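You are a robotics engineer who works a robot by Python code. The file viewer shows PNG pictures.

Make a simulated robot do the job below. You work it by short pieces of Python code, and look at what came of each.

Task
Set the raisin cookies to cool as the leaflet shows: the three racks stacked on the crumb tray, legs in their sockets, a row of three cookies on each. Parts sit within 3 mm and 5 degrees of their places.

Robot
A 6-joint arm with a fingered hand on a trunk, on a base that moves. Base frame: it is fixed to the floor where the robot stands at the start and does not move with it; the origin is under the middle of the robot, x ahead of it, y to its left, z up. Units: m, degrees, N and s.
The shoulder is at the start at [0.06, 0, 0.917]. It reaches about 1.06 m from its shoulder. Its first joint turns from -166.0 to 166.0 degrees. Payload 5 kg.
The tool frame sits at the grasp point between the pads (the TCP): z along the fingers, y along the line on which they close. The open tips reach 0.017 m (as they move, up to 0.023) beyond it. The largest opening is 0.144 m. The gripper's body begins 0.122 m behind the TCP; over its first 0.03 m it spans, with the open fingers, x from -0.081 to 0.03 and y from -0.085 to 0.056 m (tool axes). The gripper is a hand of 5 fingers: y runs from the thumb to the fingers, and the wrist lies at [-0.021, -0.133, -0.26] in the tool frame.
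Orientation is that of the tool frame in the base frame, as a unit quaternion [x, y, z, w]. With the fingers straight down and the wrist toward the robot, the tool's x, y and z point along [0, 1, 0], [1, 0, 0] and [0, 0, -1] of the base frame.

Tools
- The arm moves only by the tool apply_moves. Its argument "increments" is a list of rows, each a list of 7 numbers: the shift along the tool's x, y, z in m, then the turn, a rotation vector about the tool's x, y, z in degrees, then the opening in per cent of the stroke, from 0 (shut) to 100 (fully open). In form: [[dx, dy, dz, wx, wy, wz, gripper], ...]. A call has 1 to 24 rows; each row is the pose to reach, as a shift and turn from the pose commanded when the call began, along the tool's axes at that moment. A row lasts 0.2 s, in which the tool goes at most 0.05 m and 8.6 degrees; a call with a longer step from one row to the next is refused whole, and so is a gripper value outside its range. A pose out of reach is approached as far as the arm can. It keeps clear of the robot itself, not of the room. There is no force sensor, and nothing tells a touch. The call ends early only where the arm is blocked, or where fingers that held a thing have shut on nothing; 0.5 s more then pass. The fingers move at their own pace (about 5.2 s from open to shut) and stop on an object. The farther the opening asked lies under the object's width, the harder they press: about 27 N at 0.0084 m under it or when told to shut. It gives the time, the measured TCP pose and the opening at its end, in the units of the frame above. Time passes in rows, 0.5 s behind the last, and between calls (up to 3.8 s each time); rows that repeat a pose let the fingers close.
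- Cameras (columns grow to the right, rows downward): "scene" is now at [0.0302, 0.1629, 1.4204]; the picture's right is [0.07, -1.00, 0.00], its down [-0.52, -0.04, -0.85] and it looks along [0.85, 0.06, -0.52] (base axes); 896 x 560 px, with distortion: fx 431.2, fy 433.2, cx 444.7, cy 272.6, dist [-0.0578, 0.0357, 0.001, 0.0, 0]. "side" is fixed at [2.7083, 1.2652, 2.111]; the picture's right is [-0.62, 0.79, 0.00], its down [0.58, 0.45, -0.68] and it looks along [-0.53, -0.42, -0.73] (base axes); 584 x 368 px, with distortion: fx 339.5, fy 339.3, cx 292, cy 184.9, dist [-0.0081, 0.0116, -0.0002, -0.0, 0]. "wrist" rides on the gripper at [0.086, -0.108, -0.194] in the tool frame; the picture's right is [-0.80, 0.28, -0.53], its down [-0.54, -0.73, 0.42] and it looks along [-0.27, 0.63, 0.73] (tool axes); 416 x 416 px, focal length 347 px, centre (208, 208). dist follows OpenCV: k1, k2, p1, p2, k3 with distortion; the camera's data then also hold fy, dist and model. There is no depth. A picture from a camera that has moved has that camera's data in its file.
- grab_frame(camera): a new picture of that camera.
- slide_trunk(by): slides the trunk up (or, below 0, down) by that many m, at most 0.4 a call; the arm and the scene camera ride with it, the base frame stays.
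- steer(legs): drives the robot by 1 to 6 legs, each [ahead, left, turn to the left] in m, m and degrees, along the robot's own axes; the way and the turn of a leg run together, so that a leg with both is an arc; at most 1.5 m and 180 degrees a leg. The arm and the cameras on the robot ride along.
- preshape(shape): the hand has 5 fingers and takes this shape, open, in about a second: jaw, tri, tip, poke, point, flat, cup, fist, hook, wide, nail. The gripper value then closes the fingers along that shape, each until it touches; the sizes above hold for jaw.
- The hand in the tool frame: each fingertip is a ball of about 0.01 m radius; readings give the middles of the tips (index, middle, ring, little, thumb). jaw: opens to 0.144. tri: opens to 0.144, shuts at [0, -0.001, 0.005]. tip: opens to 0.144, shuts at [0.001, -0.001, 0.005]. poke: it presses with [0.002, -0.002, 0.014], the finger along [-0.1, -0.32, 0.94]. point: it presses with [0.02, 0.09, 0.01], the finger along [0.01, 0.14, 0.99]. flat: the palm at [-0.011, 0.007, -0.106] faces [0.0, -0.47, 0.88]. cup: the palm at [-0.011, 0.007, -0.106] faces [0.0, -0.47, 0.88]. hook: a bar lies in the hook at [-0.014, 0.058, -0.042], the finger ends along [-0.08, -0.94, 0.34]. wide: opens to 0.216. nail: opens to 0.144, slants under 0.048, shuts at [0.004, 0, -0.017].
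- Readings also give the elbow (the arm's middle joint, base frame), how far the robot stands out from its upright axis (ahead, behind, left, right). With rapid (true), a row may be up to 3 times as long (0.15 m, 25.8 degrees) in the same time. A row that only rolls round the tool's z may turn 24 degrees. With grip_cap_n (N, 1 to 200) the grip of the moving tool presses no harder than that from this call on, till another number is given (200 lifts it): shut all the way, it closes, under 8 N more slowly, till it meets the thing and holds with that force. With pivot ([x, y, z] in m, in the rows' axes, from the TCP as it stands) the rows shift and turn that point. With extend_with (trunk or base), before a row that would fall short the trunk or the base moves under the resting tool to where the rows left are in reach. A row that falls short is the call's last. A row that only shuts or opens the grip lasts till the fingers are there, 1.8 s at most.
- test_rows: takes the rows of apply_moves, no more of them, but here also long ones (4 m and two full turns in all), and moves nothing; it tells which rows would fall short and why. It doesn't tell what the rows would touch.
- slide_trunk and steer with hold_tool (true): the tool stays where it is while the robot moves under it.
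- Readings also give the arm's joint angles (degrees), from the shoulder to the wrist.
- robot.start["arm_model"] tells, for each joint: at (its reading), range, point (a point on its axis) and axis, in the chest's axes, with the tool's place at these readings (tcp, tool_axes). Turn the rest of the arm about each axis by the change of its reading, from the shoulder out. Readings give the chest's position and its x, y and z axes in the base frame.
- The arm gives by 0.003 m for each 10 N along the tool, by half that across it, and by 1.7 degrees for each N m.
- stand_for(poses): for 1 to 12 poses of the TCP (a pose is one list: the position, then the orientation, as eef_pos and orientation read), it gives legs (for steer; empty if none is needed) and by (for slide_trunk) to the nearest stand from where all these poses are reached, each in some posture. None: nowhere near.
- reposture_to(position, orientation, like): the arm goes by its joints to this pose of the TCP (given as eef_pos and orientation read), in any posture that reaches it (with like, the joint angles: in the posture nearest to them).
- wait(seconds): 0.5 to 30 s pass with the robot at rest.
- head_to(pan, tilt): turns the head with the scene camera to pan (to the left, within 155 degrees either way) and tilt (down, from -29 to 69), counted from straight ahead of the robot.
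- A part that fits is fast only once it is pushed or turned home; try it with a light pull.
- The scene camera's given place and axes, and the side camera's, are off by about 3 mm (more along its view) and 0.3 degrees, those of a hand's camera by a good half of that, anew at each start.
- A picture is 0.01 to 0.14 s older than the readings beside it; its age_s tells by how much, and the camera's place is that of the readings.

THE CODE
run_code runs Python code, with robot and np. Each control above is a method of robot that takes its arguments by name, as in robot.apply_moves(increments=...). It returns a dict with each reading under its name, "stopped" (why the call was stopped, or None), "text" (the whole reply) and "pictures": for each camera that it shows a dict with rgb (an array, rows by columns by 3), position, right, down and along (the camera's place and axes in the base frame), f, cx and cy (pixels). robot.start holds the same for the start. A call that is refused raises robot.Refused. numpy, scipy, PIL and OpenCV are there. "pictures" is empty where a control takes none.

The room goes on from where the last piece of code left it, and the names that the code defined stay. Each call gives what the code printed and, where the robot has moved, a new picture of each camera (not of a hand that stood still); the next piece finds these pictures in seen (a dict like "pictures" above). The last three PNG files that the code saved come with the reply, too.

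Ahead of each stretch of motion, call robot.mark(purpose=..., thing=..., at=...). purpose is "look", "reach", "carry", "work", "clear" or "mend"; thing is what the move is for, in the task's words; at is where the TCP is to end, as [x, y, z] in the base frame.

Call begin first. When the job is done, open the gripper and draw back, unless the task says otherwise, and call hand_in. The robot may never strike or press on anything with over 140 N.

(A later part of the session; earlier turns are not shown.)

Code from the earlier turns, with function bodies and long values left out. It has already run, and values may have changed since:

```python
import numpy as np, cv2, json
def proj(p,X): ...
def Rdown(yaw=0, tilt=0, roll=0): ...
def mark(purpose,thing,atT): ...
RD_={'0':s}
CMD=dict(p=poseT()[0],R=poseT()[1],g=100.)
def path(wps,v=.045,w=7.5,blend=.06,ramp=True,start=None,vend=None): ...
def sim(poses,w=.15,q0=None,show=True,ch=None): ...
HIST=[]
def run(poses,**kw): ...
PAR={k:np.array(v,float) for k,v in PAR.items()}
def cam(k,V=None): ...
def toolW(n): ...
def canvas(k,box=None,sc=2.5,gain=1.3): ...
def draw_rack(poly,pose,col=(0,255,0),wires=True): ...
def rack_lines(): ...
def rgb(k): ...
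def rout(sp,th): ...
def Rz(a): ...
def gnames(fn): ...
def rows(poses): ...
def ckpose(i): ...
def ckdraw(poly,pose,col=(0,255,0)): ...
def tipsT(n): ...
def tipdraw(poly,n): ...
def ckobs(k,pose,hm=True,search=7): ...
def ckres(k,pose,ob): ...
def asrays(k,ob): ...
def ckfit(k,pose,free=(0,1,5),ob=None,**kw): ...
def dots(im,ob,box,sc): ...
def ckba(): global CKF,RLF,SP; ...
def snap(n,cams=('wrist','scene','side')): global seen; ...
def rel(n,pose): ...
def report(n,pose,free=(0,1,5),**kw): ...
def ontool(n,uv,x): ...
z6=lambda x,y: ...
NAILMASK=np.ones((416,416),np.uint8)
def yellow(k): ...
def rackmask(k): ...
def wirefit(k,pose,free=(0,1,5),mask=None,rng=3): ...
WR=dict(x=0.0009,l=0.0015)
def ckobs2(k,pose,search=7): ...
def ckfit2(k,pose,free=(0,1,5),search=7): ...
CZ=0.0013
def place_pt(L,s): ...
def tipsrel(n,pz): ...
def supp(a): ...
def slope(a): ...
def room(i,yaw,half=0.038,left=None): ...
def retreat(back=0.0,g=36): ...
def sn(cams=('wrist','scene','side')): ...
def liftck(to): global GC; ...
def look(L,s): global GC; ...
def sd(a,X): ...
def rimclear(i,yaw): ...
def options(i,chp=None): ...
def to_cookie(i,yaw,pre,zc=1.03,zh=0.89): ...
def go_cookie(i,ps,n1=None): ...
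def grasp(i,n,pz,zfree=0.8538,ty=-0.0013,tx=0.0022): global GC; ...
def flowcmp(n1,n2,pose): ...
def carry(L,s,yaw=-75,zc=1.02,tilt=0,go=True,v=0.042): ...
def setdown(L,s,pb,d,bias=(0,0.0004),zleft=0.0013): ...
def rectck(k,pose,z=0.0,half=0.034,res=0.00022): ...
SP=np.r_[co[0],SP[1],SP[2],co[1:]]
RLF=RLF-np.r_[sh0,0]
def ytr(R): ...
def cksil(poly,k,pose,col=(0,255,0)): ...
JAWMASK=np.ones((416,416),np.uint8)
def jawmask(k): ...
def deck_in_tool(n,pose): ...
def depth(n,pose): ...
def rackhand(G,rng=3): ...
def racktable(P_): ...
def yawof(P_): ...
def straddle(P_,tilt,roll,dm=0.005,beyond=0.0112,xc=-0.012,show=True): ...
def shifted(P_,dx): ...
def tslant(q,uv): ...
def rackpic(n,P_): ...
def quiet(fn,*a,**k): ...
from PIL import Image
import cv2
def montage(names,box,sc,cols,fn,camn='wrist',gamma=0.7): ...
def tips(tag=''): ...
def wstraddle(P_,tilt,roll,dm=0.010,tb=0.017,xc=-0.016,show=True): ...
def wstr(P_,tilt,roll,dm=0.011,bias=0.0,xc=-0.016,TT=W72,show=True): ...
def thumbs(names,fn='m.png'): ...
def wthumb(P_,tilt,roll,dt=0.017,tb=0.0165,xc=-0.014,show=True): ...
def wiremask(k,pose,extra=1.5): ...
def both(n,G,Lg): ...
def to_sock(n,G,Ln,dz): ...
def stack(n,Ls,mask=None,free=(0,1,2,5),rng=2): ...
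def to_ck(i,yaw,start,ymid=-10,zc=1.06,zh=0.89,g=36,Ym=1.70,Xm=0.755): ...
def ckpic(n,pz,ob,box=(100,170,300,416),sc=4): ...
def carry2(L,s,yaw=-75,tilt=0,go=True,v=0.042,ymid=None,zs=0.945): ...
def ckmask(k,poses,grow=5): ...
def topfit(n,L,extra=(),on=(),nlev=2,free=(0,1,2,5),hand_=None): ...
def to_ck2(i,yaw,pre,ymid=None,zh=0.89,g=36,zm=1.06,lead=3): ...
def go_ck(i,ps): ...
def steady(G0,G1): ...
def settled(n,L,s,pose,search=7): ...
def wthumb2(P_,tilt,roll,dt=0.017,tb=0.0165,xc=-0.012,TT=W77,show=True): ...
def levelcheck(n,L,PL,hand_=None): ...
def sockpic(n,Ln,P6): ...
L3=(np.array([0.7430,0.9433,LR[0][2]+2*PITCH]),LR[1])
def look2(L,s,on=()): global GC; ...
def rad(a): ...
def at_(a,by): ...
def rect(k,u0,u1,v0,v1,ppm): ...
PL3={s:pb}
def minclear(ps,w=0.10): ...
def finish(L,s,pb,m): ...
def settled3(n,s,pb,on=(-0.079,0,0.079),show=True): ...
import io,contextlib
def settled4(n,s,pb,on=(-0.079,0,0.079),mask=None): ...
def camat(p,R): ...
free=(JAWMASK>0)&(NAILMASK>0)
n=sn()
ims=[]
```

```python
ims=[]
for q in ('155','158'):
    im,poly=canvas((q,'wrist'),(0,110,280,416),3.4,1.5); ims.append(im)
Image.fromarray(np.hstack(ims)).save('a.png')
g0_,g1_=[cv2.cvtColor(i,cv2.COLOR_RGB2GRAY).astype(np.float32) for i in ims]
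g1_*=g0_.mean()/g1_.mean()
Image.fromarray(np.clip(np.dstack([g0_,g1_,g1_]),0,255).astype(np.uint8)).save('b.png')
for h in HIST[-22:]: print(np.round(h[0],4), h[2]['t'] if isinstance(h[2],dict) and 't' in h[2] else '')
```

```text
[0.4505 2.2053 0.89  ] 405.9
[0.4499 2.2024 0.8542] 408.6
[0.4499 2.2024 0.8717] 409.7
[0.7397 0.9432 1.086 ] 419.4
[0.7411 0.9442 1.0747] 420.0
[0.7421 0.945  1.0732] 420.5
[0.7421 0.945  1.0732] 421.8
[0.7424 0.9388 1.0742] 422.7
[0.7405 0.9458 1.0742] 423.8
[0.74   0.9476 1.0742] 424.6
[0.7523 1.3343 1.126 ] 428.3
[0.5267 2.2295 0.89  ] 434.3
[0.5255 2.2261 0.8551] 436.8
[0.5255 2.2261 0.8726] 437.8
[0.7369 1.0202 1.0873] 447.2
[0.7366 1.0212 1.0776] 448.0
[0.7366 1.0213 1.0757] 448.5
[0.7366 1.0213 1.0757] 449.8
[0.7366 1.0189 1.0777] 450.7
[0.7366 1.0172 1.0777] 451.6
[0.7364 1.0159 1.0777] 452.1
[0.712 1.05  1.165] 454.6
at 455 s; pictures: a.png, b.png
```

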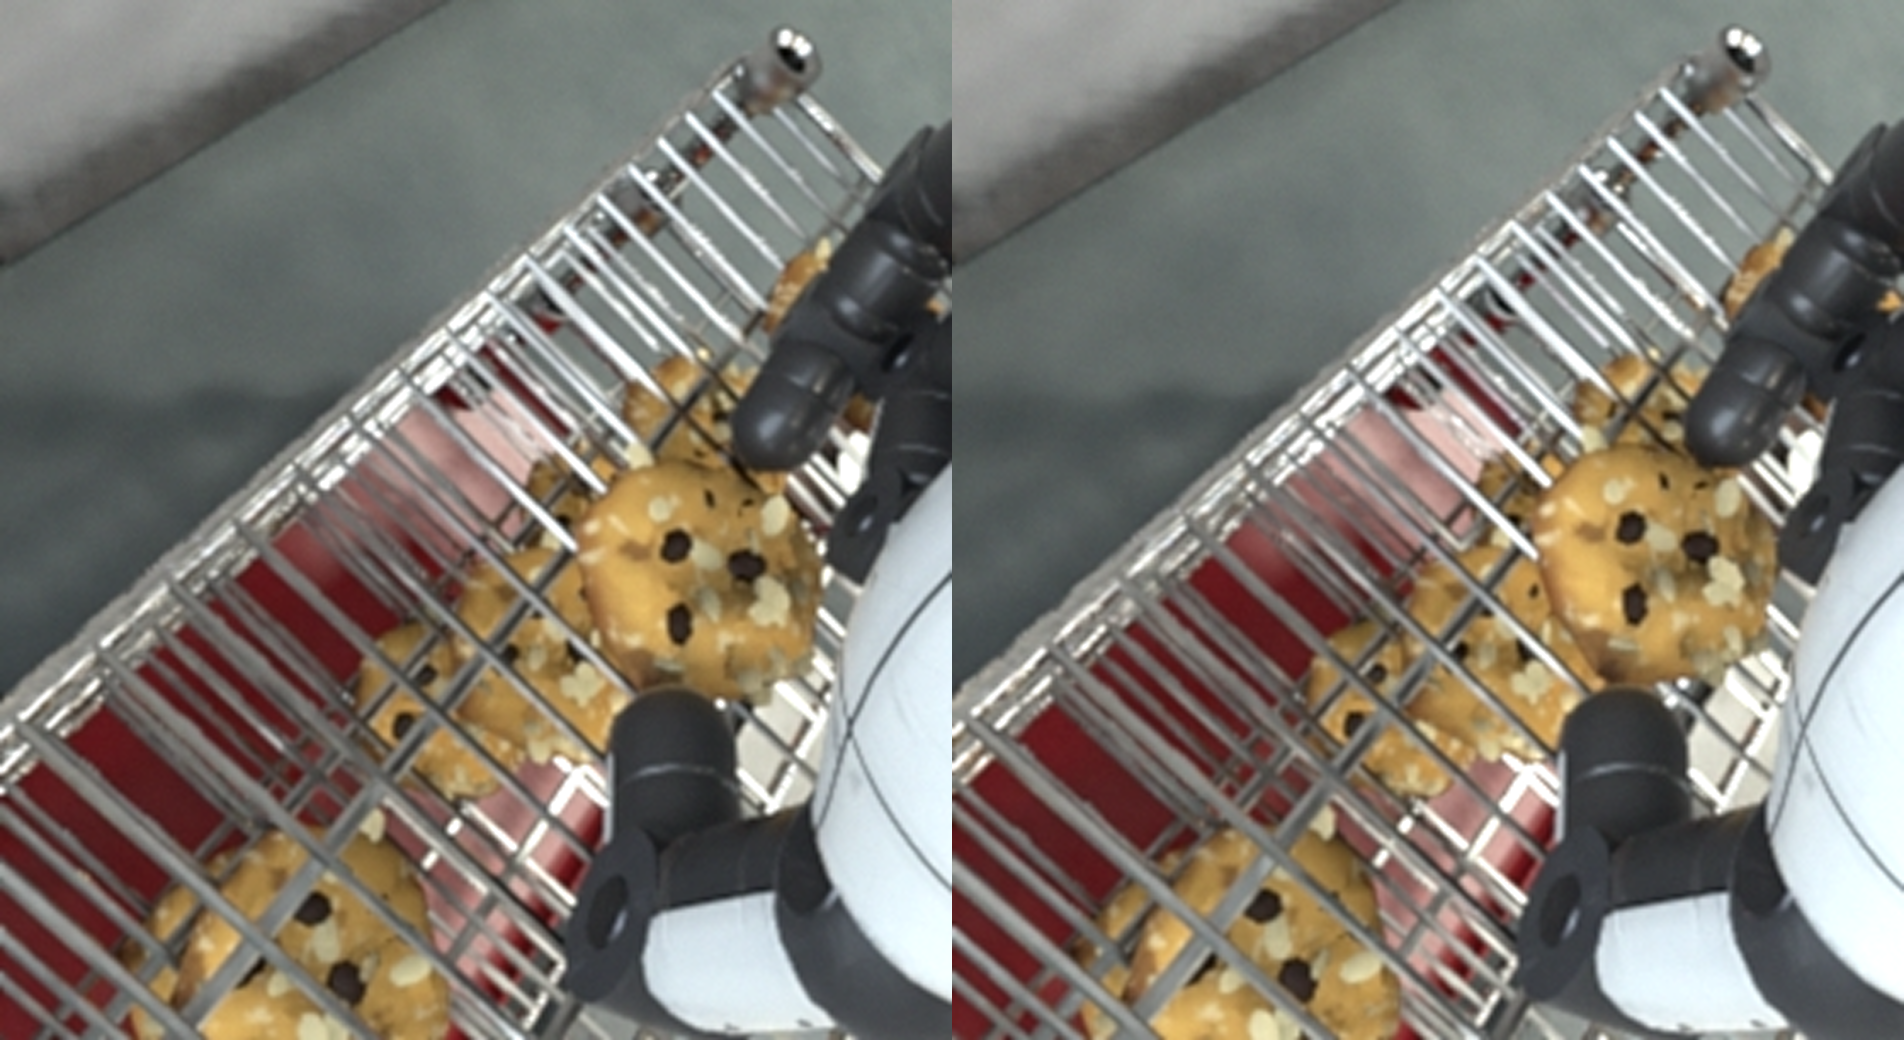

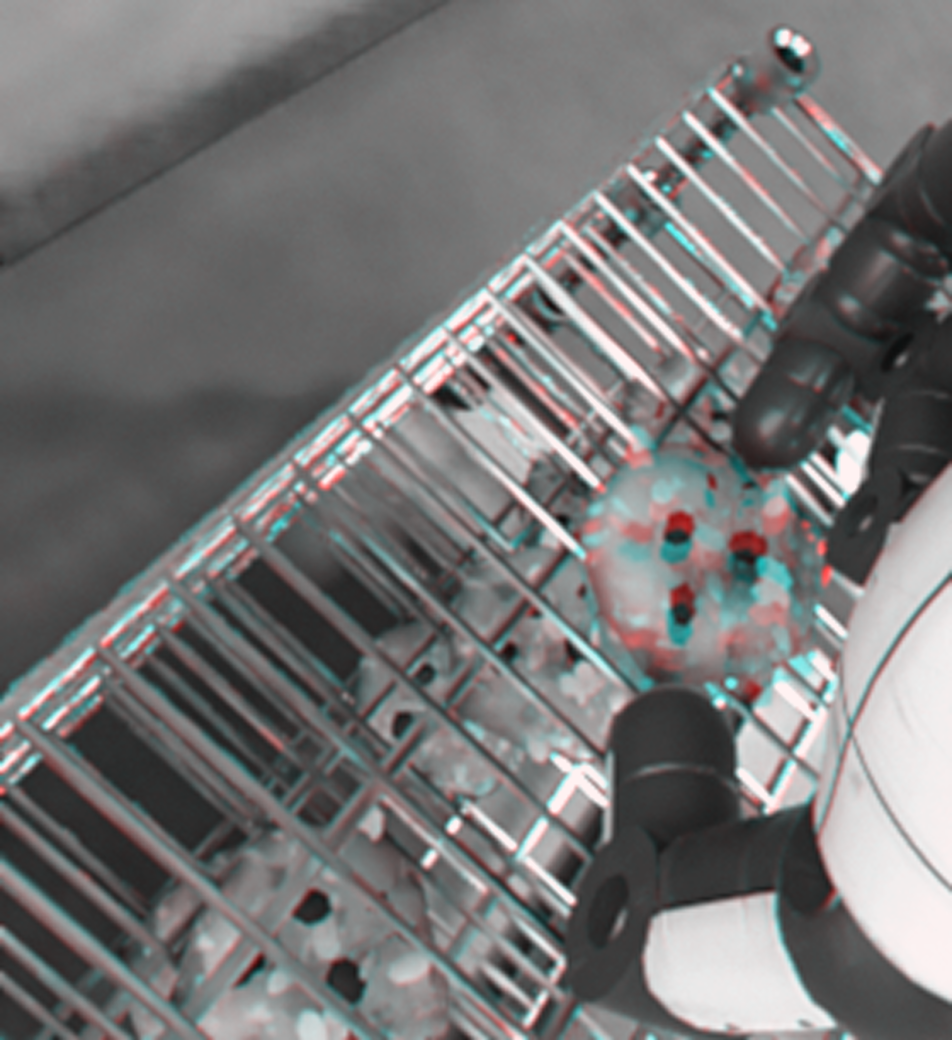

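```python
print([ (np.round(a,4),np.round(b,4)) for a,b,t in rack_lines() if t=='rim'], WR, PAR['dim'], CZ)
k=(n,'wrist'); m_=free&~ckmask(k,[place_pt(L3,z) for z in PL3],3)
L_=wirefit(k,L3,free=(0,1,5),mask=m_,rng=3); L_=wirefit(k,L_,free=(0,1,2,5),mask=m_,rng=0.5)
t=place_pt(L_,-0.079); pr,ob=ckfit2(k,(t+[0,-0.005,0],PL3[-0.079][1]),search=5); dR=pr[0]-t; print(dR*1e3, np.degrees(np.arctan2(pr[1][1,0],pr[1][0,0])))
s=-0.079; pb=(place_pt(L3,s)+dR,pr[1])
yc=np.arctan2(pr[1][1,0],pr[1][0,0])
for a in range(-130,-49,10): print(a, np.round(rout(SP,np.array([np.radians(a)-yc]))*1e3,1))
Rn=Rdown(-62,3); ti=np.array([0.002,0.036,-0.0137]); th=np.array([0.001,-0.0371,-0.0155])
itgt=pb[0]+[0.0015,-0.027-0.0125,0.013]; pn=itgt-Rn@ti
print('tcp',pn,'thumb',pn+Rn@th,'thumb to middle',np.linalg.norm((pn+Rn@th-place_pt(L3,0))[:2]),'to right',np.linalg.norm((pn+Rn@th-pb[0])[:2]))
ps=path([(np.array([0.724,0.90,1.145]),Rdown(-66,3),35),(pn+[0,0,0.04],Rn,35),(pn+[0,0,0.014],Rn,35)],v=0.018)
ps=[(p,R,35) for p,R,g in ps]
sim(ps,0.144,show=True)
```

```text
[(array([-0.07  , -0.115 ,  0.0655]), array([-0.07  ,  0.115 ,  0.0655])), (array([ 0.07  , -0.115 ,  0.0655]), array([0.07  , 0.115 , 0.0655])), (array([-0.05  , -0.135 ,  0.0655]), array([ 0.05  , -0.135 ,  0.0655])), (array([-0.05  ,  0.135 ,  0.0655]), array([0.05  , 0.135 , 0.0655]))] {'x': 0.0009, 'l': 0.0015} [0.126  0.061  0.0791 0.0175] 0.0013
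('172', 'wrist') wirefit [ 0.94 -0.49  0.19] score 1.024 950
('172', 'wrist') wirefit [-0.06 -0.2  -0.31 -0.03] score 1.031 953
('172', 'wrist') cookie [0.7443 0.8577 1.0766] up [0. 0. 1.] n 2 39 rms 1.13 in tool [ 28.6 192.   88.5]
[-0.4472 -5.4493  0.    ] -135.00177926199373
-130 [25.2]
-120 [25.6]
-110 [26.4]
-100 [27.1]
-90 [27.1]
-80 [26.2]
-70 [24.6]
-60 [22.9]
-50 [22.1]
tcp [0.7257 0.8503 1.0781] thumb [0.7095 0.8828 1.0956] thumb to middle 0.0687522365248242 to right 0.04153446245340233
0 [0.713 1.041 1.164] [ 35.  21.   0.  84. -53.  66.  49.] 0.0 (0.077, 'towerleaf', 148)
1 [0.714 1.024 1.162] [ 37.  23.   0.  82. -50.  63.  45.] 0.0 (0.08, 'towerleaf', 148)
2 [0.715 1.007 1.159] [ 39.  24.   0.  80. -47.  61.  41.] 0.0 (0.082, 'towerleaf', 148)
3 [0.717 0.99  1.157] [ 41.  26.   0.  77. -45.  60.  36.] 0.0 (0.085, 'towerleaf', 148)
4 [0.718 0.974 1.155] [ 42.  28.   0.  75. -41.  58.  31.] 0.0 (0.089, 'towerleaf', 148)
5 [0.719 0.957 1.153] [ 44.  30.   0.  72. -38.  58.  26.] 0.0 (0.092, 'towerleaf', 148)
6 [0.721 0.94  1.15 ] [ 45.  32.   0.  68. -35.  57.  21.] 0.0 (0.096, 'towerleaf', 148)
7 [0.722 0.924 1.146] [ 47.  35.   0.  65. -33.  57.  16.] 0.0 (0.096, 'towerleaf', 111)
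8 [0.723 0.908 1.141] [ 48.  38.   0.  61. -30.  57.  11.] 0.0 (0.094, 'towerleaf', 111)
9 [0.724 0.893 1.136] [ 49.  40.   0.  58. -28.  58.   7.] 0.0 (0.091, 'towerleaf', 111)
10 [0.724 0.88  1.129] [ 50.  43.   0.  55. -26.  58.   3.] 0.0 (0.089, 'towerleaf', 111)
11 [0.725 0.865 1.121] [ 51.  46.   0.  51. -24.  59.  -0.] 0.0 (0.088, 'towerleaf', 111)
12 [0.726 0.853 1.112] [ 52.  48.   0.  48. -23.  59.  -3.] 0.0 (0.087, 'towerleaf', 112)
13 [0.726 0.85  1.1  ] [ 52.  49.   0.  48. -23.  58.  -3.] 0.0 (0.086, 'towerleaf', 113)
14 [0.726 0.85  1.092] [ 52.  49.   0.  49. -22.  57.  -2.] 0.0 (0.086, 'towerleaf', 113)
rows 15 min clear (0.077, 'towerleaf', 148, 0) max joint step 5.3 ik err 0.0 end q [ 52.  49.   0.  49. -22.  57.  -2.]
at 455 s; pictures: none, as the robot has not moved
```

```python
ps=path([(np.array([0.724,0.885,1.15]),Rdown(-65,3),35),(pn+[0,0,0.045],Rn,35),(pn+[0,0,0.016],Rn,35)],v=0.014)
ps=[(p,R,35) for p,R,g in ps]
print(len(ps),[round(p[2],3) for p,R,g in ps]); print(minclear(ps))
mark('mend','raisin cookie',pn+[0,0.0095,0])
run(ps)
n=sn(); Lb,pb=settled4(n,s,pb)
```

```text
19 [np.float64(1.164), np.float64(1.163), np.float64(1.162), np.float64(1.161), np.float64(1.159), np.float64(1.158), np.float64(1.157), np.float64(1.156), np.float64(1.154), np.float64(1.152), np.float64(1.149), np.float64(1.145), np.float64(1.14), np.float64(1.134), np.float64(1.129), np.float64(1.121), np.float64(1.111), np.float64(1.1), np.float64(1.094)]
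(0.077, 4.2)
t 459.4 at [0.7269 0.8497 1.095 ] err mm [ 1.3 -0.6  0.9] deg [-0.06  0.31 -0.09] w 0.05 q [52.0, 49.5, 0.0, 47.7, -23.0, 57.7, -2.4] chest z 1.1761
173 tool [0.7268 0.8505 1.0954] off cmd mm [1.2 0.2 1.2] deg [ 0.01  0.25 -0.11]
[[-0.01  0.89  0.85  0.06  0.84 -0.02  0.86  0.85 -0.2   0.89  0.34  0.37  0.26  0.29  0.63  1.08]
 [ 0.57  0.32  0.52  0.58  0.48  0.6   0.54  0.51  0.52  0.32  0.26  0.46  1.86  2.69  2.98  2.69]
 [ 0.89  0.54  0.81  0.93  0.77  0.97  0.84  0.8   0.79  0.54  0.42  0.73  2.95  0.77  1.71  0.8 ]
 [ 0.69  0.69  0.69  0.69  0.69  0.69  0.69  0.69  0.69  0.69  0.68  0.68  0.58  0.42  0.42  0.42]]
('173', 'wrist') cookie [0.7433 0.8594 1.0777] up [0. 0. 1.] n 2 31 rms 1.15 in tool [18.9  0.8 17.6]
cookie - place [-0.9 -4.9  0. ]
  tip beyond outline 12.1 z 29.5 az 45
  tip beyond outline 12.8 z 35.6 az -84
  tips [0.0019, 0.0346, -0.0138] [0.0021, -0.0356, -0.016]
at 459 s; pictures: scene, wrist, side, a.png
```

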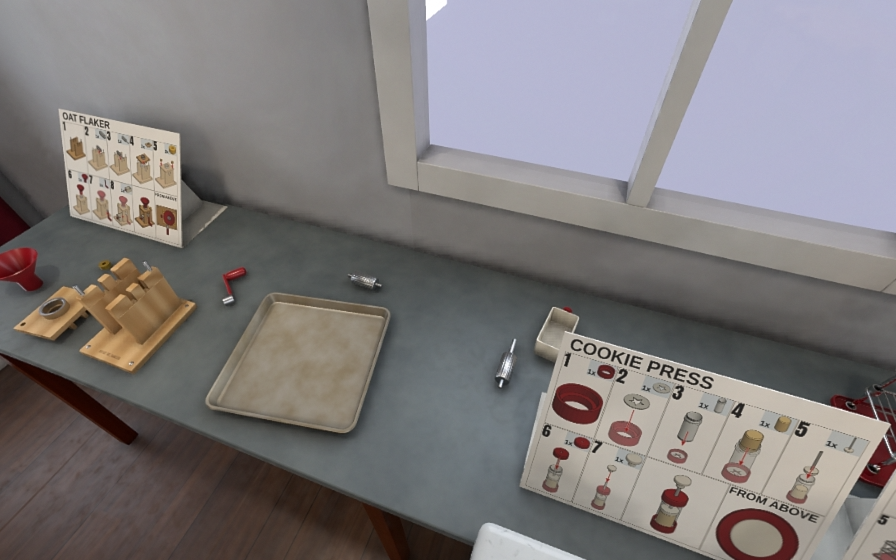

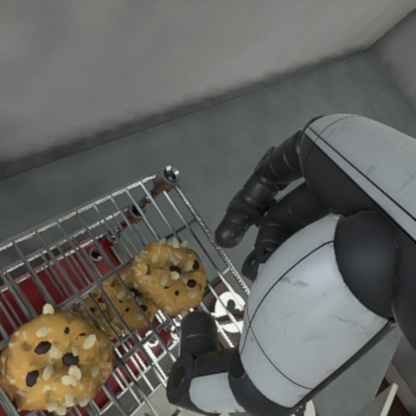

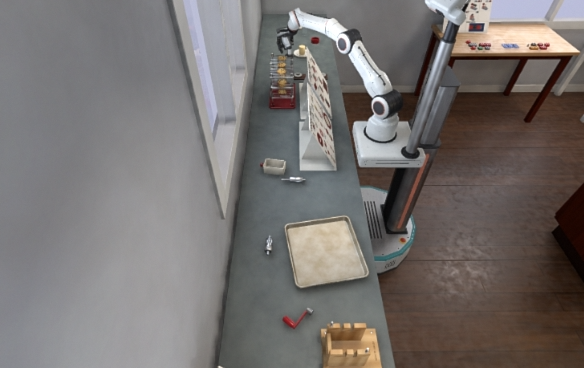

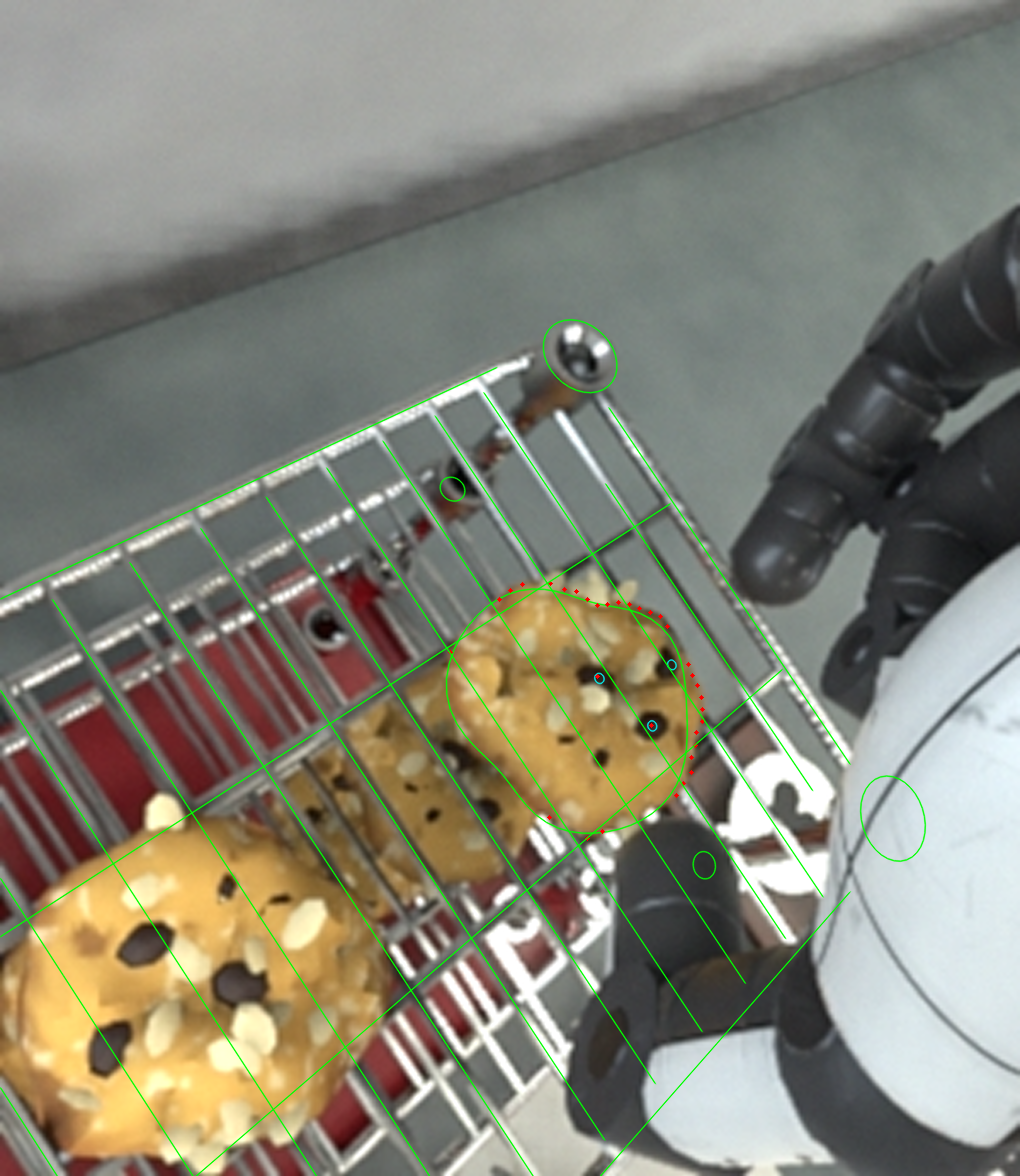

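```python
p0=CMD['p'].copy(); R_=CMD['R']
run([(p0+[0,-0.0005,-0.008],R_,35),(p0+[0,-0.0005,-0.0145],R_,35),(p0+[0,0.001,-0.0168],R_,35),(p0+[0.0002,0.0035,-0.017],R_,35),(p0+[0.0004,0.0055,-0.017],R_,35),(p0+[0.0005,0.007,-0.017],R_,35)])
n=sn(); Lb,pb=settled4(n,s,pb)
```

```text
t 461.0 at [0.7264 0.856  1.0785] err mm [ 0.2 -1.3  1.4] deg [-0.14  0.24 -0.09] w 0.05 q [51.7, 48.2, 0.0, 52.4, -22.5, 53.7, -0.1] chest z 1.176
174 tool [0.7263 0.8565 1.0786] off cmd mm [ 0.1 -0.8  1.4] deg [-0.17  0.21 -0.11]
[[ 0.74  0.73  0.74  0.72  0.29  0.71  0.76  0.78  0.73 -0.32  0.18  0.18 -0.43  0.78 -0.39  0.82]
 [-0.31 -0.29 -0.29 -0.34 -0.34 -0.33 -0.3  -0.22  1.15  1.22  1.22  1.22  3.69  3.72  2.92  3.06]
 [ 0.81  0.82  0.82  0.71  0.71  0.74  0.84  0.95  3.02  3.13 -0.19 -0.18  3.26  3.1  -0.06  0.73]
 [ 0.88  0.87  0.87  0.87  0.86  0.86  0.86  0.86  0.72  0.72  0.48  0.47  0.38  0.38  0.37  0.36]]
('174', 'wrist') cookie [0.7434 0.8583 1.0778] up [0. 0. 1.] n 2 33 rms 1.27 in tool [16.   6.5  0.4]
cookie - place [-1.  -5.2  0. ]
  tip beyond outline 4.9 z 12.8 az 45
  tip beyond outline 18.1 z 18.6 az -90
  tips [0.0019, 0.0346, -0.0138] [0.0021, -0.0356, -0.016]
at 461 s; pictures: scene, wrist, side, a.png
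```

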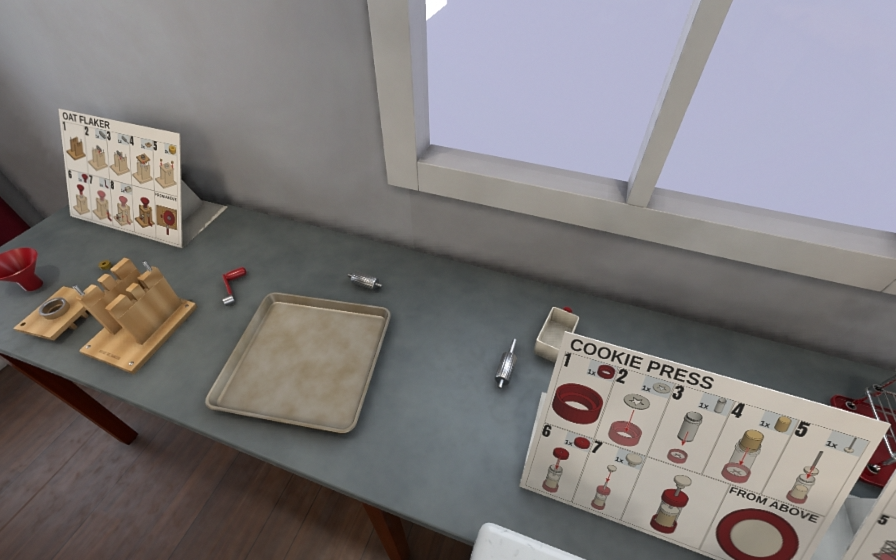

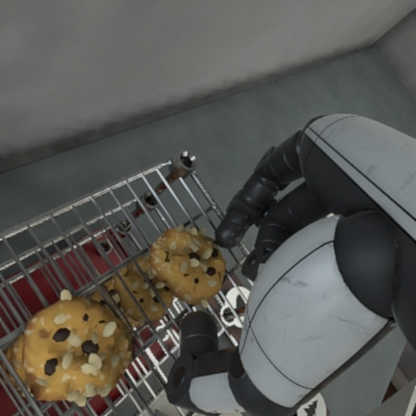

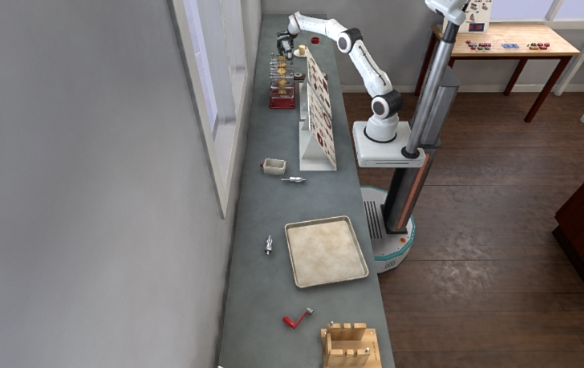

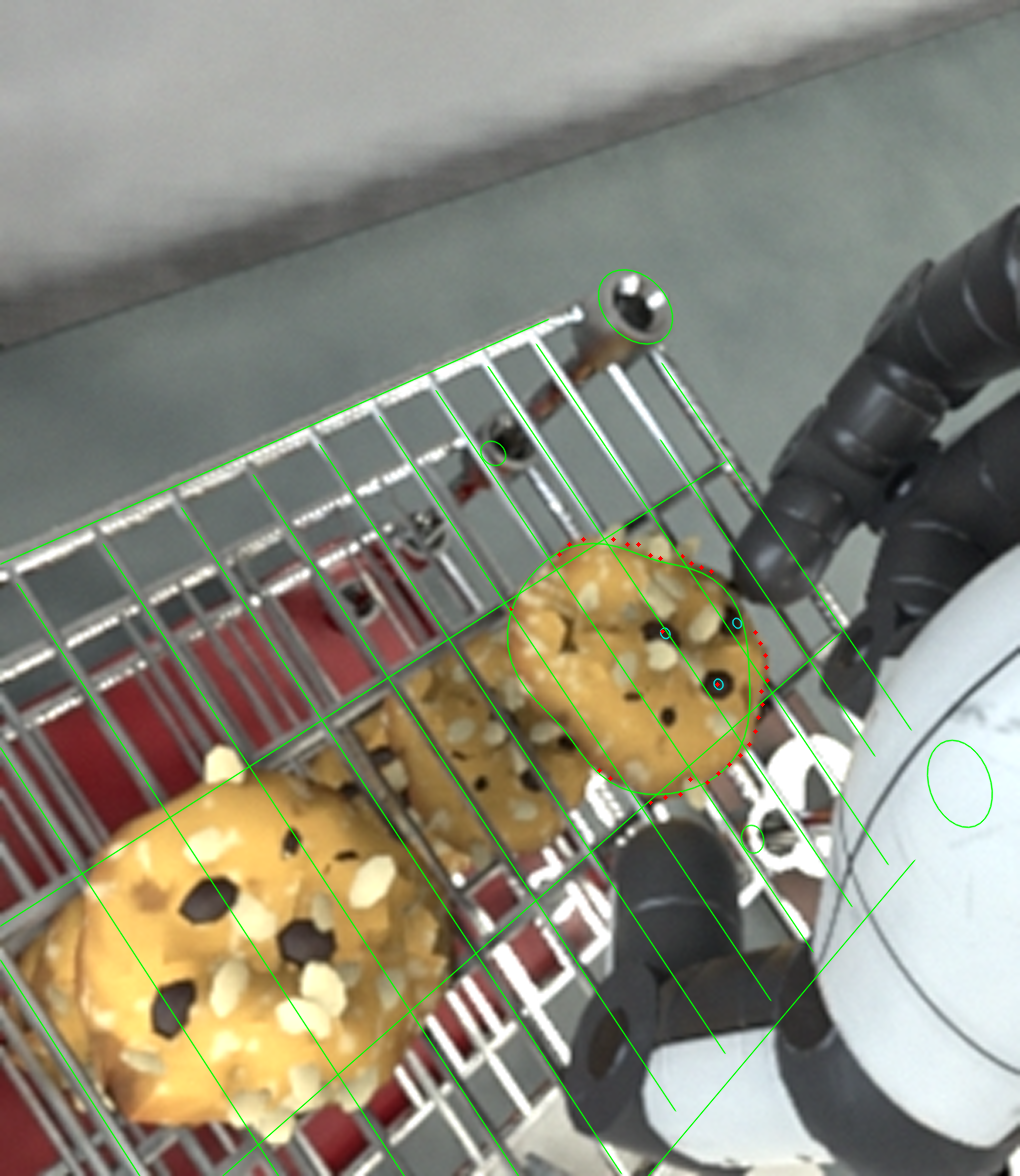

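```python
p0=CMD['p'].copy()
run([(p0+[0.0002,0.0016,-0.0004],R_,35),(p0+[0.0003,0.0032,-0.0005],R_,35),(p0+[0.0005,0.0046,-0.0005],R_,35),(p0+[0.0006,0.0055,-0.0005],R_,35)])
n=sn(); Lb,pb=settled4(n,s,(pb[0]+[0,0.003,0],pb[1]))
```

```text
t 462.2 at [0.7288 0.8619 1.0767] err mm [ 2.  -0.9  0.1] deg [-0.16  0.08 -0.21] w 0.0501 q [51.3, 47.3, 0.0, 54.0, -22.7, 52.9, 0.9] chest z 1.176
175 tool [0.7284 0.8625 1.0773] off cmd mm [ 1.7 -0.3  0.7] deg [-0.16  0.2  -0.19]
[[ 1.74  0.68  1.74  1.73  1.73  1.14  0.67  0.69  0.73  1.82  1.64  0.75  1.62  1.03  0.75  0.73]
 [-0.11 -0.16 -0.1  -0.09 -0.09 -0.16 -0.15 -0.16  1.3   1.06  1.04  1.29  1.01  1.14  3.2   3.19]
 [ 0.27  0.28  0.29  0.31  0.31  0.23  0.3   0.28  2.33  1.95  1.93  2.33  1.89  2.09  2.73  2.73]
 [ 0.84  0.83  0.83  0.83  0.83  0.82  0.82  0.82  0.73  0.73  0.72  0.72  0.72  0.72  0.34  0.34]]
('175', 'wrist') cookie [0.7447 0.8642 1.0772] up [0. 0. 1.] n 2 34 rms 1.54 in tool [15.1  6.1 -0.3]
cookie - place [-0.3  0.5  0. ]
  tip beyond outline 4.9 z 12.1 az 45
  tip beyond outline 17.6 z 17.9 az -93
  tips [0.0019, 0.0346, -0.0138] [0.0021, -0.0356, -0.016]
at 462 s; pictures: scene, wrist, side, a.png
```

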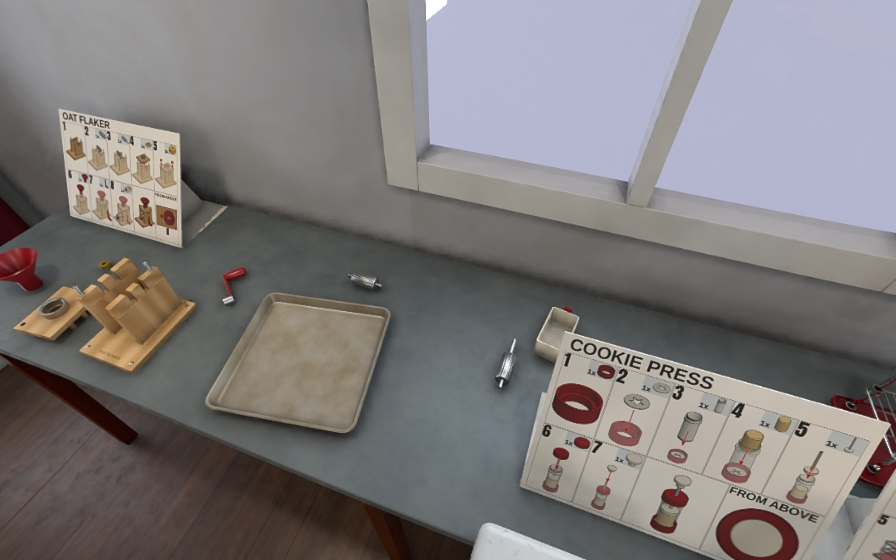

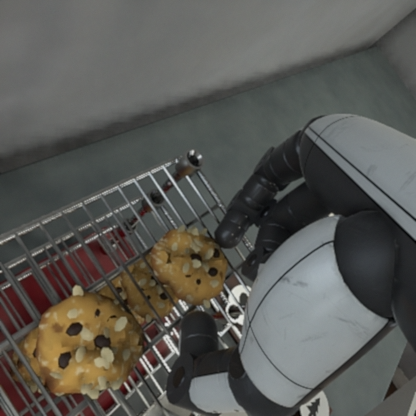

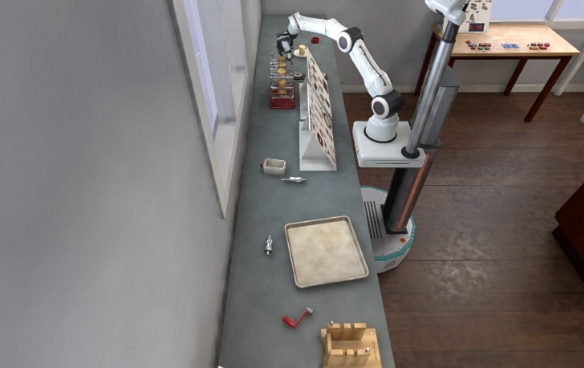

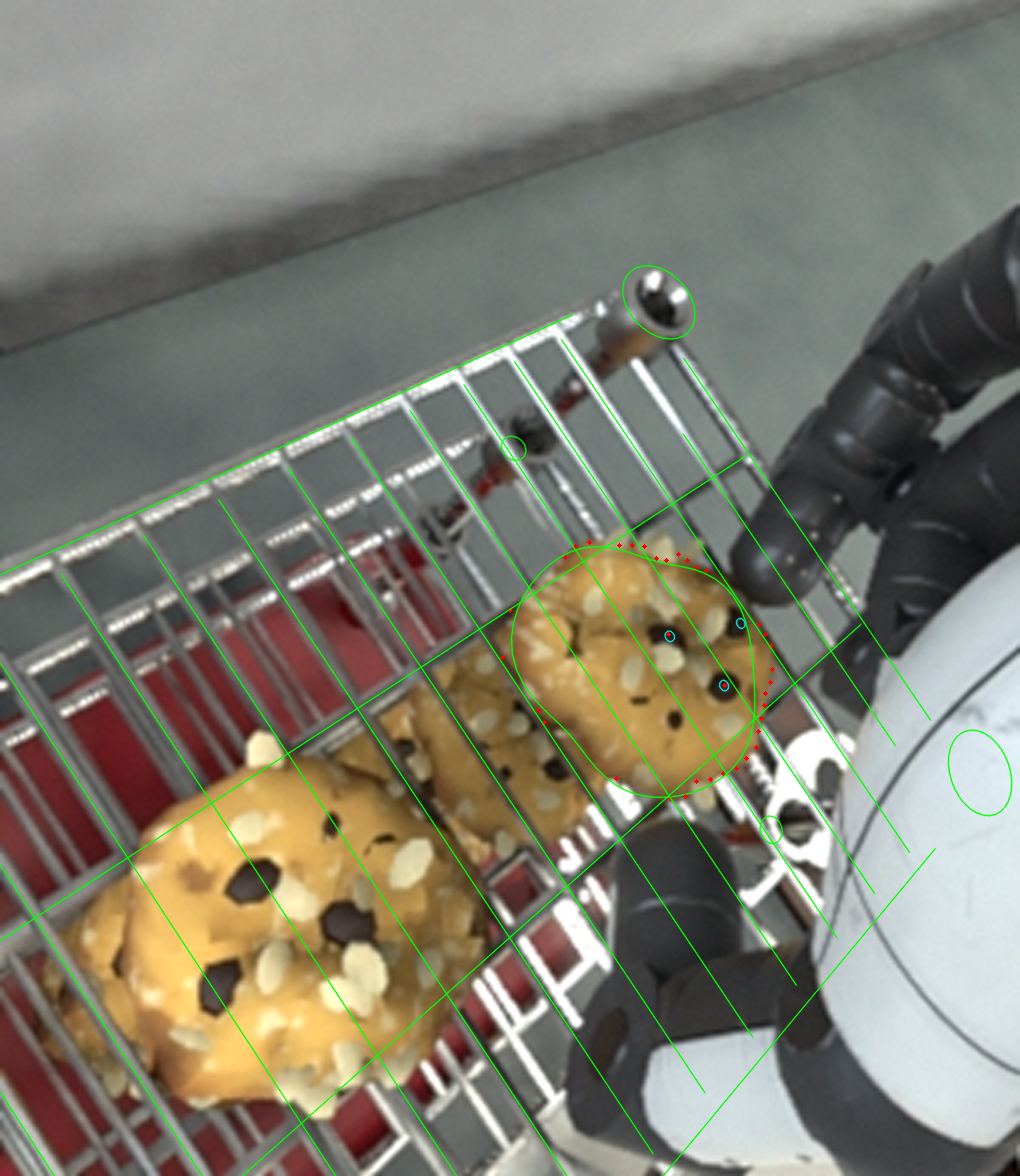

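```python
PL3[-0.079]=pb
k=(n,'wrist'); t=place_pt(Lb,0); pq,ob=ckfit2(k,(t,PL3[0.0][1]),search=5); print('middle - place',np.round((pq[0]-t)*1e3,1))
p0=CMD['p'].copy()
pre=[(p0+[0,-0.003,0.001],R_,35),(p0+[0,-0.0055,0.005],R_,35),(p0+[0,-0.006,0.016],R_,37)]
p,R,g0=pre[-1]; goal=np.array([0.708,1.07,1.21])
ps=pre+path([(np.r_[p[:2],p[2]+0.05],R,60),(np.array([0.72,0.93,1.185]),Rdown(-72,2),100),(goal,Rdown(-88,0),100)],start=(p,R,g0),v=0.02)
print(len(ps)); sim(ps,0.144,show=True); print([round(float(q[2])) for q in ps])
```

```text
('175', 'wrist') cookie [0.7442 0.9411 1.0778] up [0. 0. 1.] n 3 29 rms 1.21 in tool [ 50.6 -62.1   2.5]
middle - place [-0.3 -1.5  0. ]
19
0 [0.727 0.86  1.078] [ 52.  47.   0.  54. -22.  53.   0.] 0.0 (0.084, 'towerleaf', 117)
1 [0.727 0.857 1.082] [ 52.  48.   0.  53. -22.  54.  -0.] 0.0 (0.085, 'towerleaf', 117)
2 [0.727 0.857 1.093] [ 52.  48.   0.  51. -22.  56.  -1.] 0.0 (0.087, 'towerleaf', 113)
3 [0.727 0.857 1.103] [ 52.  48.   0.  50. -23.  57.  -2.] 0.0 (0.088, 'towerleaf', 112)
4 [0.727 0.858 1.121] [ 52.  47.   0.  48. -23.  60.  -3.] 0.0 (0.088, 'towerleaf', 111)
5 [0.726 0.867 1.135] [ 51.  45.   0.  50. -25.  61.  -1.] 0.0 (0.089, 'towerleaf', 111)
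6 [0.725 0.879 1.147] [ 50.  42.   0.  53. -27.  61.   2.] 0.0 (0.092, 'towerleaf', 111)
7 [0.724 0.89  1.158] [ 49.  40.   0.  55. -29.  61.   5.] 0.0 (0.096, 'towerleaf', 111)
8 [0.722 0.904 1.168] [ 48.  37.   0.  58. -31.  61.   9.] 0.0 (0.101, 'towerleaf', 111)
9 [0.721 0.921 1.176] [ 47.  35.   0.  61. -33.  61.  13.] 0.0 (0.105, 'towerleaf', 111)
10 [0.719 0.938 1.182] [ 46.  32.   0.  65. -36.  62.  18.] 0.0 (0.109, 'towerleaf', 111)
11 [0.718 0.956 1.188] [ 44.  29.   0.  68. -39.  62.  22.] 0.0 (0.11, 'towerleaf', 148)
12 [0.716 0.974 1.192] [ 42.  27.   0.  71. -41.  63.  27.] 0.0 (0.11, 'towerleaf', 148)
13 [0.715 0.992 1.196] [ 41.  25.   0.  74. -44.  64.  31.] 0.0 (0.11, 'towerleaf', 148)
14 [0.713 1.01  1.199] [ 39.  22.   0.  77. -46.  66.  35.] 0.0 (0.109, 'towerleaf', 148)
15 [0.712 1.029 1.203] [ 37.  21.   0.  79. -49.  67.  39.] 0.0 (0.109, 'towerleaf', 148)
16 [0.71  1.047 1.206] [ 35.  19.   0.  81. -51.  69.  43.] 0.0 (0.109, 'towerleaf', 139)
17 [0.709 1.062 1.209] [ 34.  17.   0.  82. -53.  71.  45.] 0.0 (0.108, 'towerleaf', 139)
18 [0.708 1.07  1.21 ] [ 33.  17.   0.  83. -54.  72.  47.] 0.0 (0.108, 'towerleaf', 139)
rows 19 min clear (0.084, 'towerleaf', 117, 0) max joint step 4.5 ik err 0.0 end q [ 33.  17.   0.  83. -54.  72.  47.]
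[35, 35, 37, 42, 50, 59, 68, 77, 86, 94, 100, 100, 100, 100, 100, 100, 100, 100, 100]
at 462 s; pictures: none, as the robot has not moved
```

```python
print(RLF)
def rackbest(q,L=None,free6=True,on=(-0.079,0,0.079),mask=None):
    L=L3 if L is None else L
    k=(str(q),'wrist'); m_=((NAILMASK>0) if mask is None else mask)&~ckmask(k,[place_pt(L,z) for z in on],3); res=[]
    for dx in (0,0.001):
        for dy in (-0.001,0.0005,0.002):
            for dz in (0.0,0.002):
                f=io.StringIO()
                with contextlib.redirect_stdout(f): w=wirefit(k,(L[0]+[dx,dy,dz],L[1]),free=(0,1,2),mask=m_,rng=0)[0]
                res.append(np.r_[w,float(f.getvalue().split('score')[1].split()[0])])
    res=np.array(res); good=res[res[:,3]>res[:,3].max()-0.06]
    return (np.median(good[:,:3],0),L[1])
RB={}
for q in ('171','173','174','175'):
    RB[q]=rackbest(q,mask=free if q=='171' else None); k=(q,'wrist'); t=place_pt(RB[q],0)
    o=np.array(cam(k)['position'])-t
    row=[]
    for dz in (-0.002,-0.001,0,0.001):
        with contextlib.redirect_stdout(io.StringIO()): pq,ob=ckfit2(k,(t+[0,0,dz],PL3[0.0][1]),search=5)
        row.append(np.round((pq[0]-t)*1e3,1))
    print(q,np.round((RB[q][0]-L3[0])*1e3,1),'cam rel',np.round(o*1e3),row)
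```

```text
[[-0.0022  0.0015  0.0129]
 [ 0.0105 -0.0056  0.0118]
 [ 0.0148  0.0079  0.011 ]]
171 [ 0.7 -0.8 -0.4] cam rel [ 56. 216. 280.] [array([-0.1, -2. , -2. ]), array([ 0.1, -1.2, -1. ]), array([ 0.3, -0.5,  0. ]), array([0.5, 0.3, 1. ])]
173 [0.6 0.5 0.8] cam rel [ 16.  34. 214.] [array([-0.4, -1.9, -2. ]), array([-0.4, -1.7, -1. ]), array([-0.4, -1.5,  0. ]), array([-0.3, -1.4,  1. ])]
174 [ 0.7 -0.3  0.8] cam rel [ 15.  41. 197.] [array([-0.5, -2.1, -2. ]), array([-0.5, -1.8, -1. ]), array([-0.5, -1.6,  0. ]), array([-0.4, -1.3,  1. ])]
175 [ 1.7 -0.1  0.3] cam rel [ 16.  47. 196.] [array([-0.7, -2.2, -2. ]), array([-0.6, -1.9, -1. ]), array([-0.5, -1.5,  0. ]), array([-0.5, -1.3,  1. ])]
at 462 s; pictures: none, as the robot has not moved
```

```python
def rectrack(k,L,s,half=0.04,z=0.0683,ppm=12,gain=1.5):
    N=int(2*half*1e3*ppm); g=(np.arange(N)+0.5)/ppm*1e-3-half
    YY,XX=np.meshgrid(-g,-g)   # right = -Y, down = -X
    X=L[0]+np.stack([XX,YY+s,np.full_like(XX,z)],-1).reshape(-1,3)@L[1].T
    U=proj(cam(k),X).reshape(N,N,2).astype(np.float32)
    im=cv2.remap(np.clip(rgb(k)*gain,0,255).astype(np.uint8),U[...,0],U[...,1],cv2.INTER_CUBIC)
    def px(x,y): return (int(round(((half-(y-s))*1e3*ppm-0.5)*16)),int(round(((half-x)*1e3*ppm-0.5)*16)))
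    return im,px
ims=[]
for q in ('175','171'):
    k=(q,'wrist'); im,px=rectrack(k,RB[q],0)
    for r_ in (0.001,0.0225,0.0255,0.0285): cv2.circle(im,px(0,0),int(r_*12e3*16),(0,255,0),1,cv2.LINE_AA,4)
    t=place_pt(RB[q],0)
    with contextlib.redirect_stdout(io.StringIO()): pq,ob=ckfit2(k,(t,PL3[0.0][1]),search=5)
    th_=np.linspace(0,2*np.pi,91); rr=rout(SP,th_); X=(pq[0]+np.c_[rr*np.cos(th_),rr*np.sin(th_),0*th_]@pq[1].T-RB[q][0])@RB[q][1]
    cv2.polylines(im,[np.array([px(x,y) for x,y,_ in X],np.int32)],False,(0,255,255),1,cv2.LINE_AA,4)
    ims.append(im)
Image.fromarray(np.hstack(ims)).save('a.png')
```

```text
at 462 s; pictures: a.png
```

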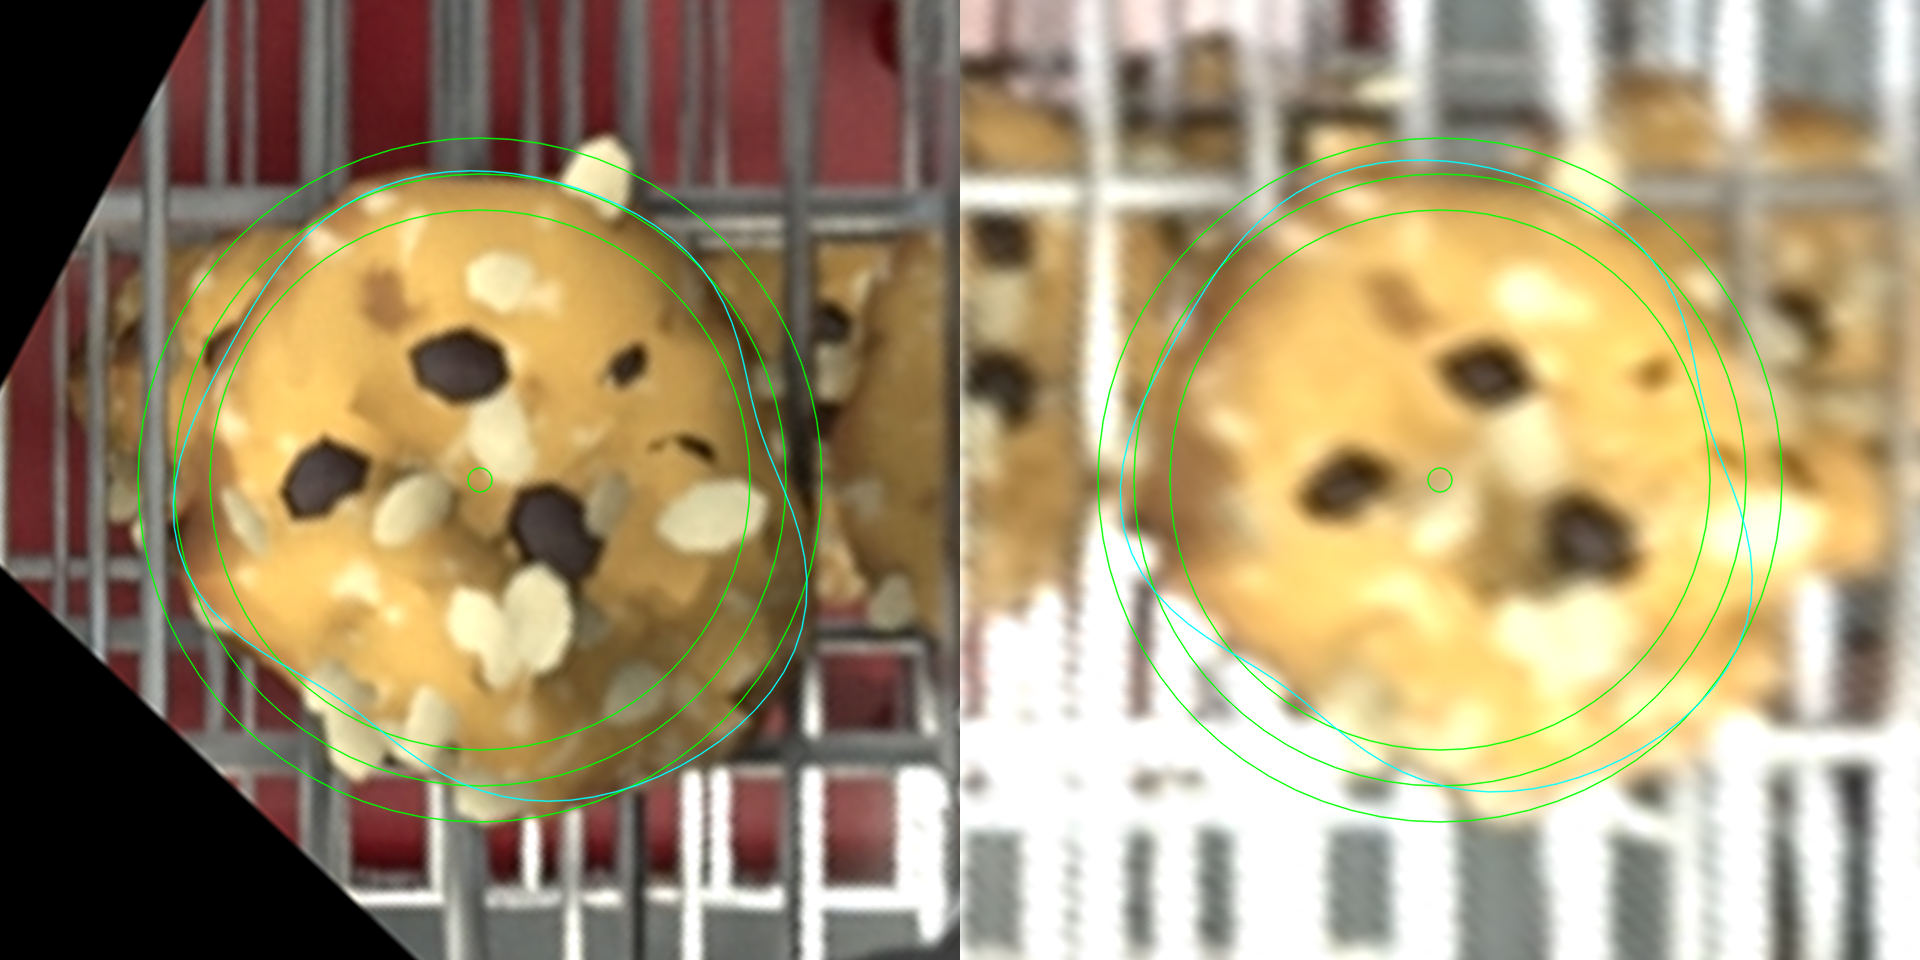

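```python
for q in range(55,150):
    try:
        p,R=toolW(str(q))
        if p[1]<1.3: print(q,np.round(p,3),np.round(ytr(R)),RD_[str(q)]['grip_width'])
    except Exception as e: pass
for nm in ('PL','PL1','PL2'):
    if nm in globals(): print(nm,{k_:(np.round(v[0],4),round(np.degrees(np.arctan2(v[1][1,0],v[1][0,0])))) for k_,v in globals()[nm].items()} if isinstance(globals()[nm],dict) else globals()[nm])
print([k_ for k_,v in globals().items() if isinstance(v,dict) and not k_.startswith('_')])
```

```text
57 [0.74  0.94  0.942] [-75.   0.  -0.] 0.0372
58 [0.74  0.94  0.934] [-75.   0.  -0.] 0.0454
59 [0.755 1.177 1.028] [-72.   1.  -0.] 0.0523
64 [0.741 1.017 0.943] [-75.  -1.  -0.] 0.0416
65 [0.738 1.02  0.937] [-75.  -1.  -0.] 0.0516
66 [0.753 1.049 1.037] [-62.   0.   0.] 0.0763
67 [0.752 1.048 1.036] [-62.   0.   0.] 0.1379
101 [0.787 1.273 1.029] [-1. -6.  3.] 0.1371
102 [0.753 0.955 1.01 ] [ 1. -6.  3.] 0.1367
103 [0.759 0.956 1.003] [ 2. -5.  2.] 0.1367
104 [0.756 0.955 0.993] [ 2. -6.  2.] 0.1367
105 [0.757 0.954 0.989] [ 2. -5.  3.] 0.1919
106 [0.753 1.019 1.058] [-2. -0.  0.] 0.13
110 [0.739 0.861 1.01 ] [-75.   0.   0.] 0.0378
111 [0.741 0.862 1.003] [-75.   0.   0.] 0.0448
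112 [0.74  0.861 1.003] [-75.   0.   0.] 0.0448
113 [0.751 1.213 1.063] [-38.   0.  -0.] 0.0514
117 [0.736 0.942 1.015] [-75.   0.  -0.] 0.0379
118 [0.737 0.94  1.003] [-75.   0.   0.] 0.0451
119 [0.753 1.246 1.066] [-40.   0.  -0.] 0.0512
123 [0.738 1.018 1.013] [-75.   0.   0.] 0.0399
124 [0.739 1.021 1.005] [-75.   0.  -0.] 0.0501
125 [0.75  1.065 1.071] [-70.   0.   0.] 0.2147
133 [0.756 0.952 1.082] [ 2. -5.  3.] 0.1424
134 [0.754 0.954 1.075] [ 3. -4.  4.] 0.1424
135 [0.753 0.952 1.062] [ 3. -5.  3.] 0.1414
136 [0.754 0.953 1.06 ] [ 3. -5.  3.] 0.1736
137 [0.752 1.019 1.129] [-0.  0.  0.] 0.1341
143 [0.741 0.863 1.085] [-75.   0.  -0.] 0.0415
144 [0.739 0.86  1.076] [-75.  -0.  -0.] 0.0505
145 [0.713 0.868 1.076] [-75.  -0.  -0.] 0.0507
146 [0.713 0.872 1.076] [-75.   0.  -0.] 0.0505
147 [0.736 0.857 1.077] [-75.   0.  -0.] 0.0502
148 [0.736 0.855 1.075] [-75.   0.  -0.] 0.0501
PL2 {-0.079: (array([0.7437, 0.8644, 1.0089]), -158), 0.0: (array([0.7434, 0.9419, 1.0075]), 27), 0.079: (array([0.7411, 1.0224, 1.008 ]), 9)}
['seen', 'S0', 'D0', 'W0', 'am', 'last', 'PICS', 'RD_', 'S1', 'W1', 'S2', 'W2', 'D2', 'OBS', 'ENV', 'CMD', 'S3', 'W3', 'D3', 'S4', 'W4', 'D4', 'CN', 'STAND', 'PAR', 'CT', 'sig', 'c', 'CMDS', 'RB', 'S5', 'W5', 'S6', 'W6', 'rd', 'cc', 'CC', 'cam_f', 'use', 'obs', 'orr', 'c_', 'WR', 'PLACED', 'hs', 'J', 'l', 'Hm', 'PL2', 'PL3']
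at 462 s; pictures: none, as the robot has not moved
```

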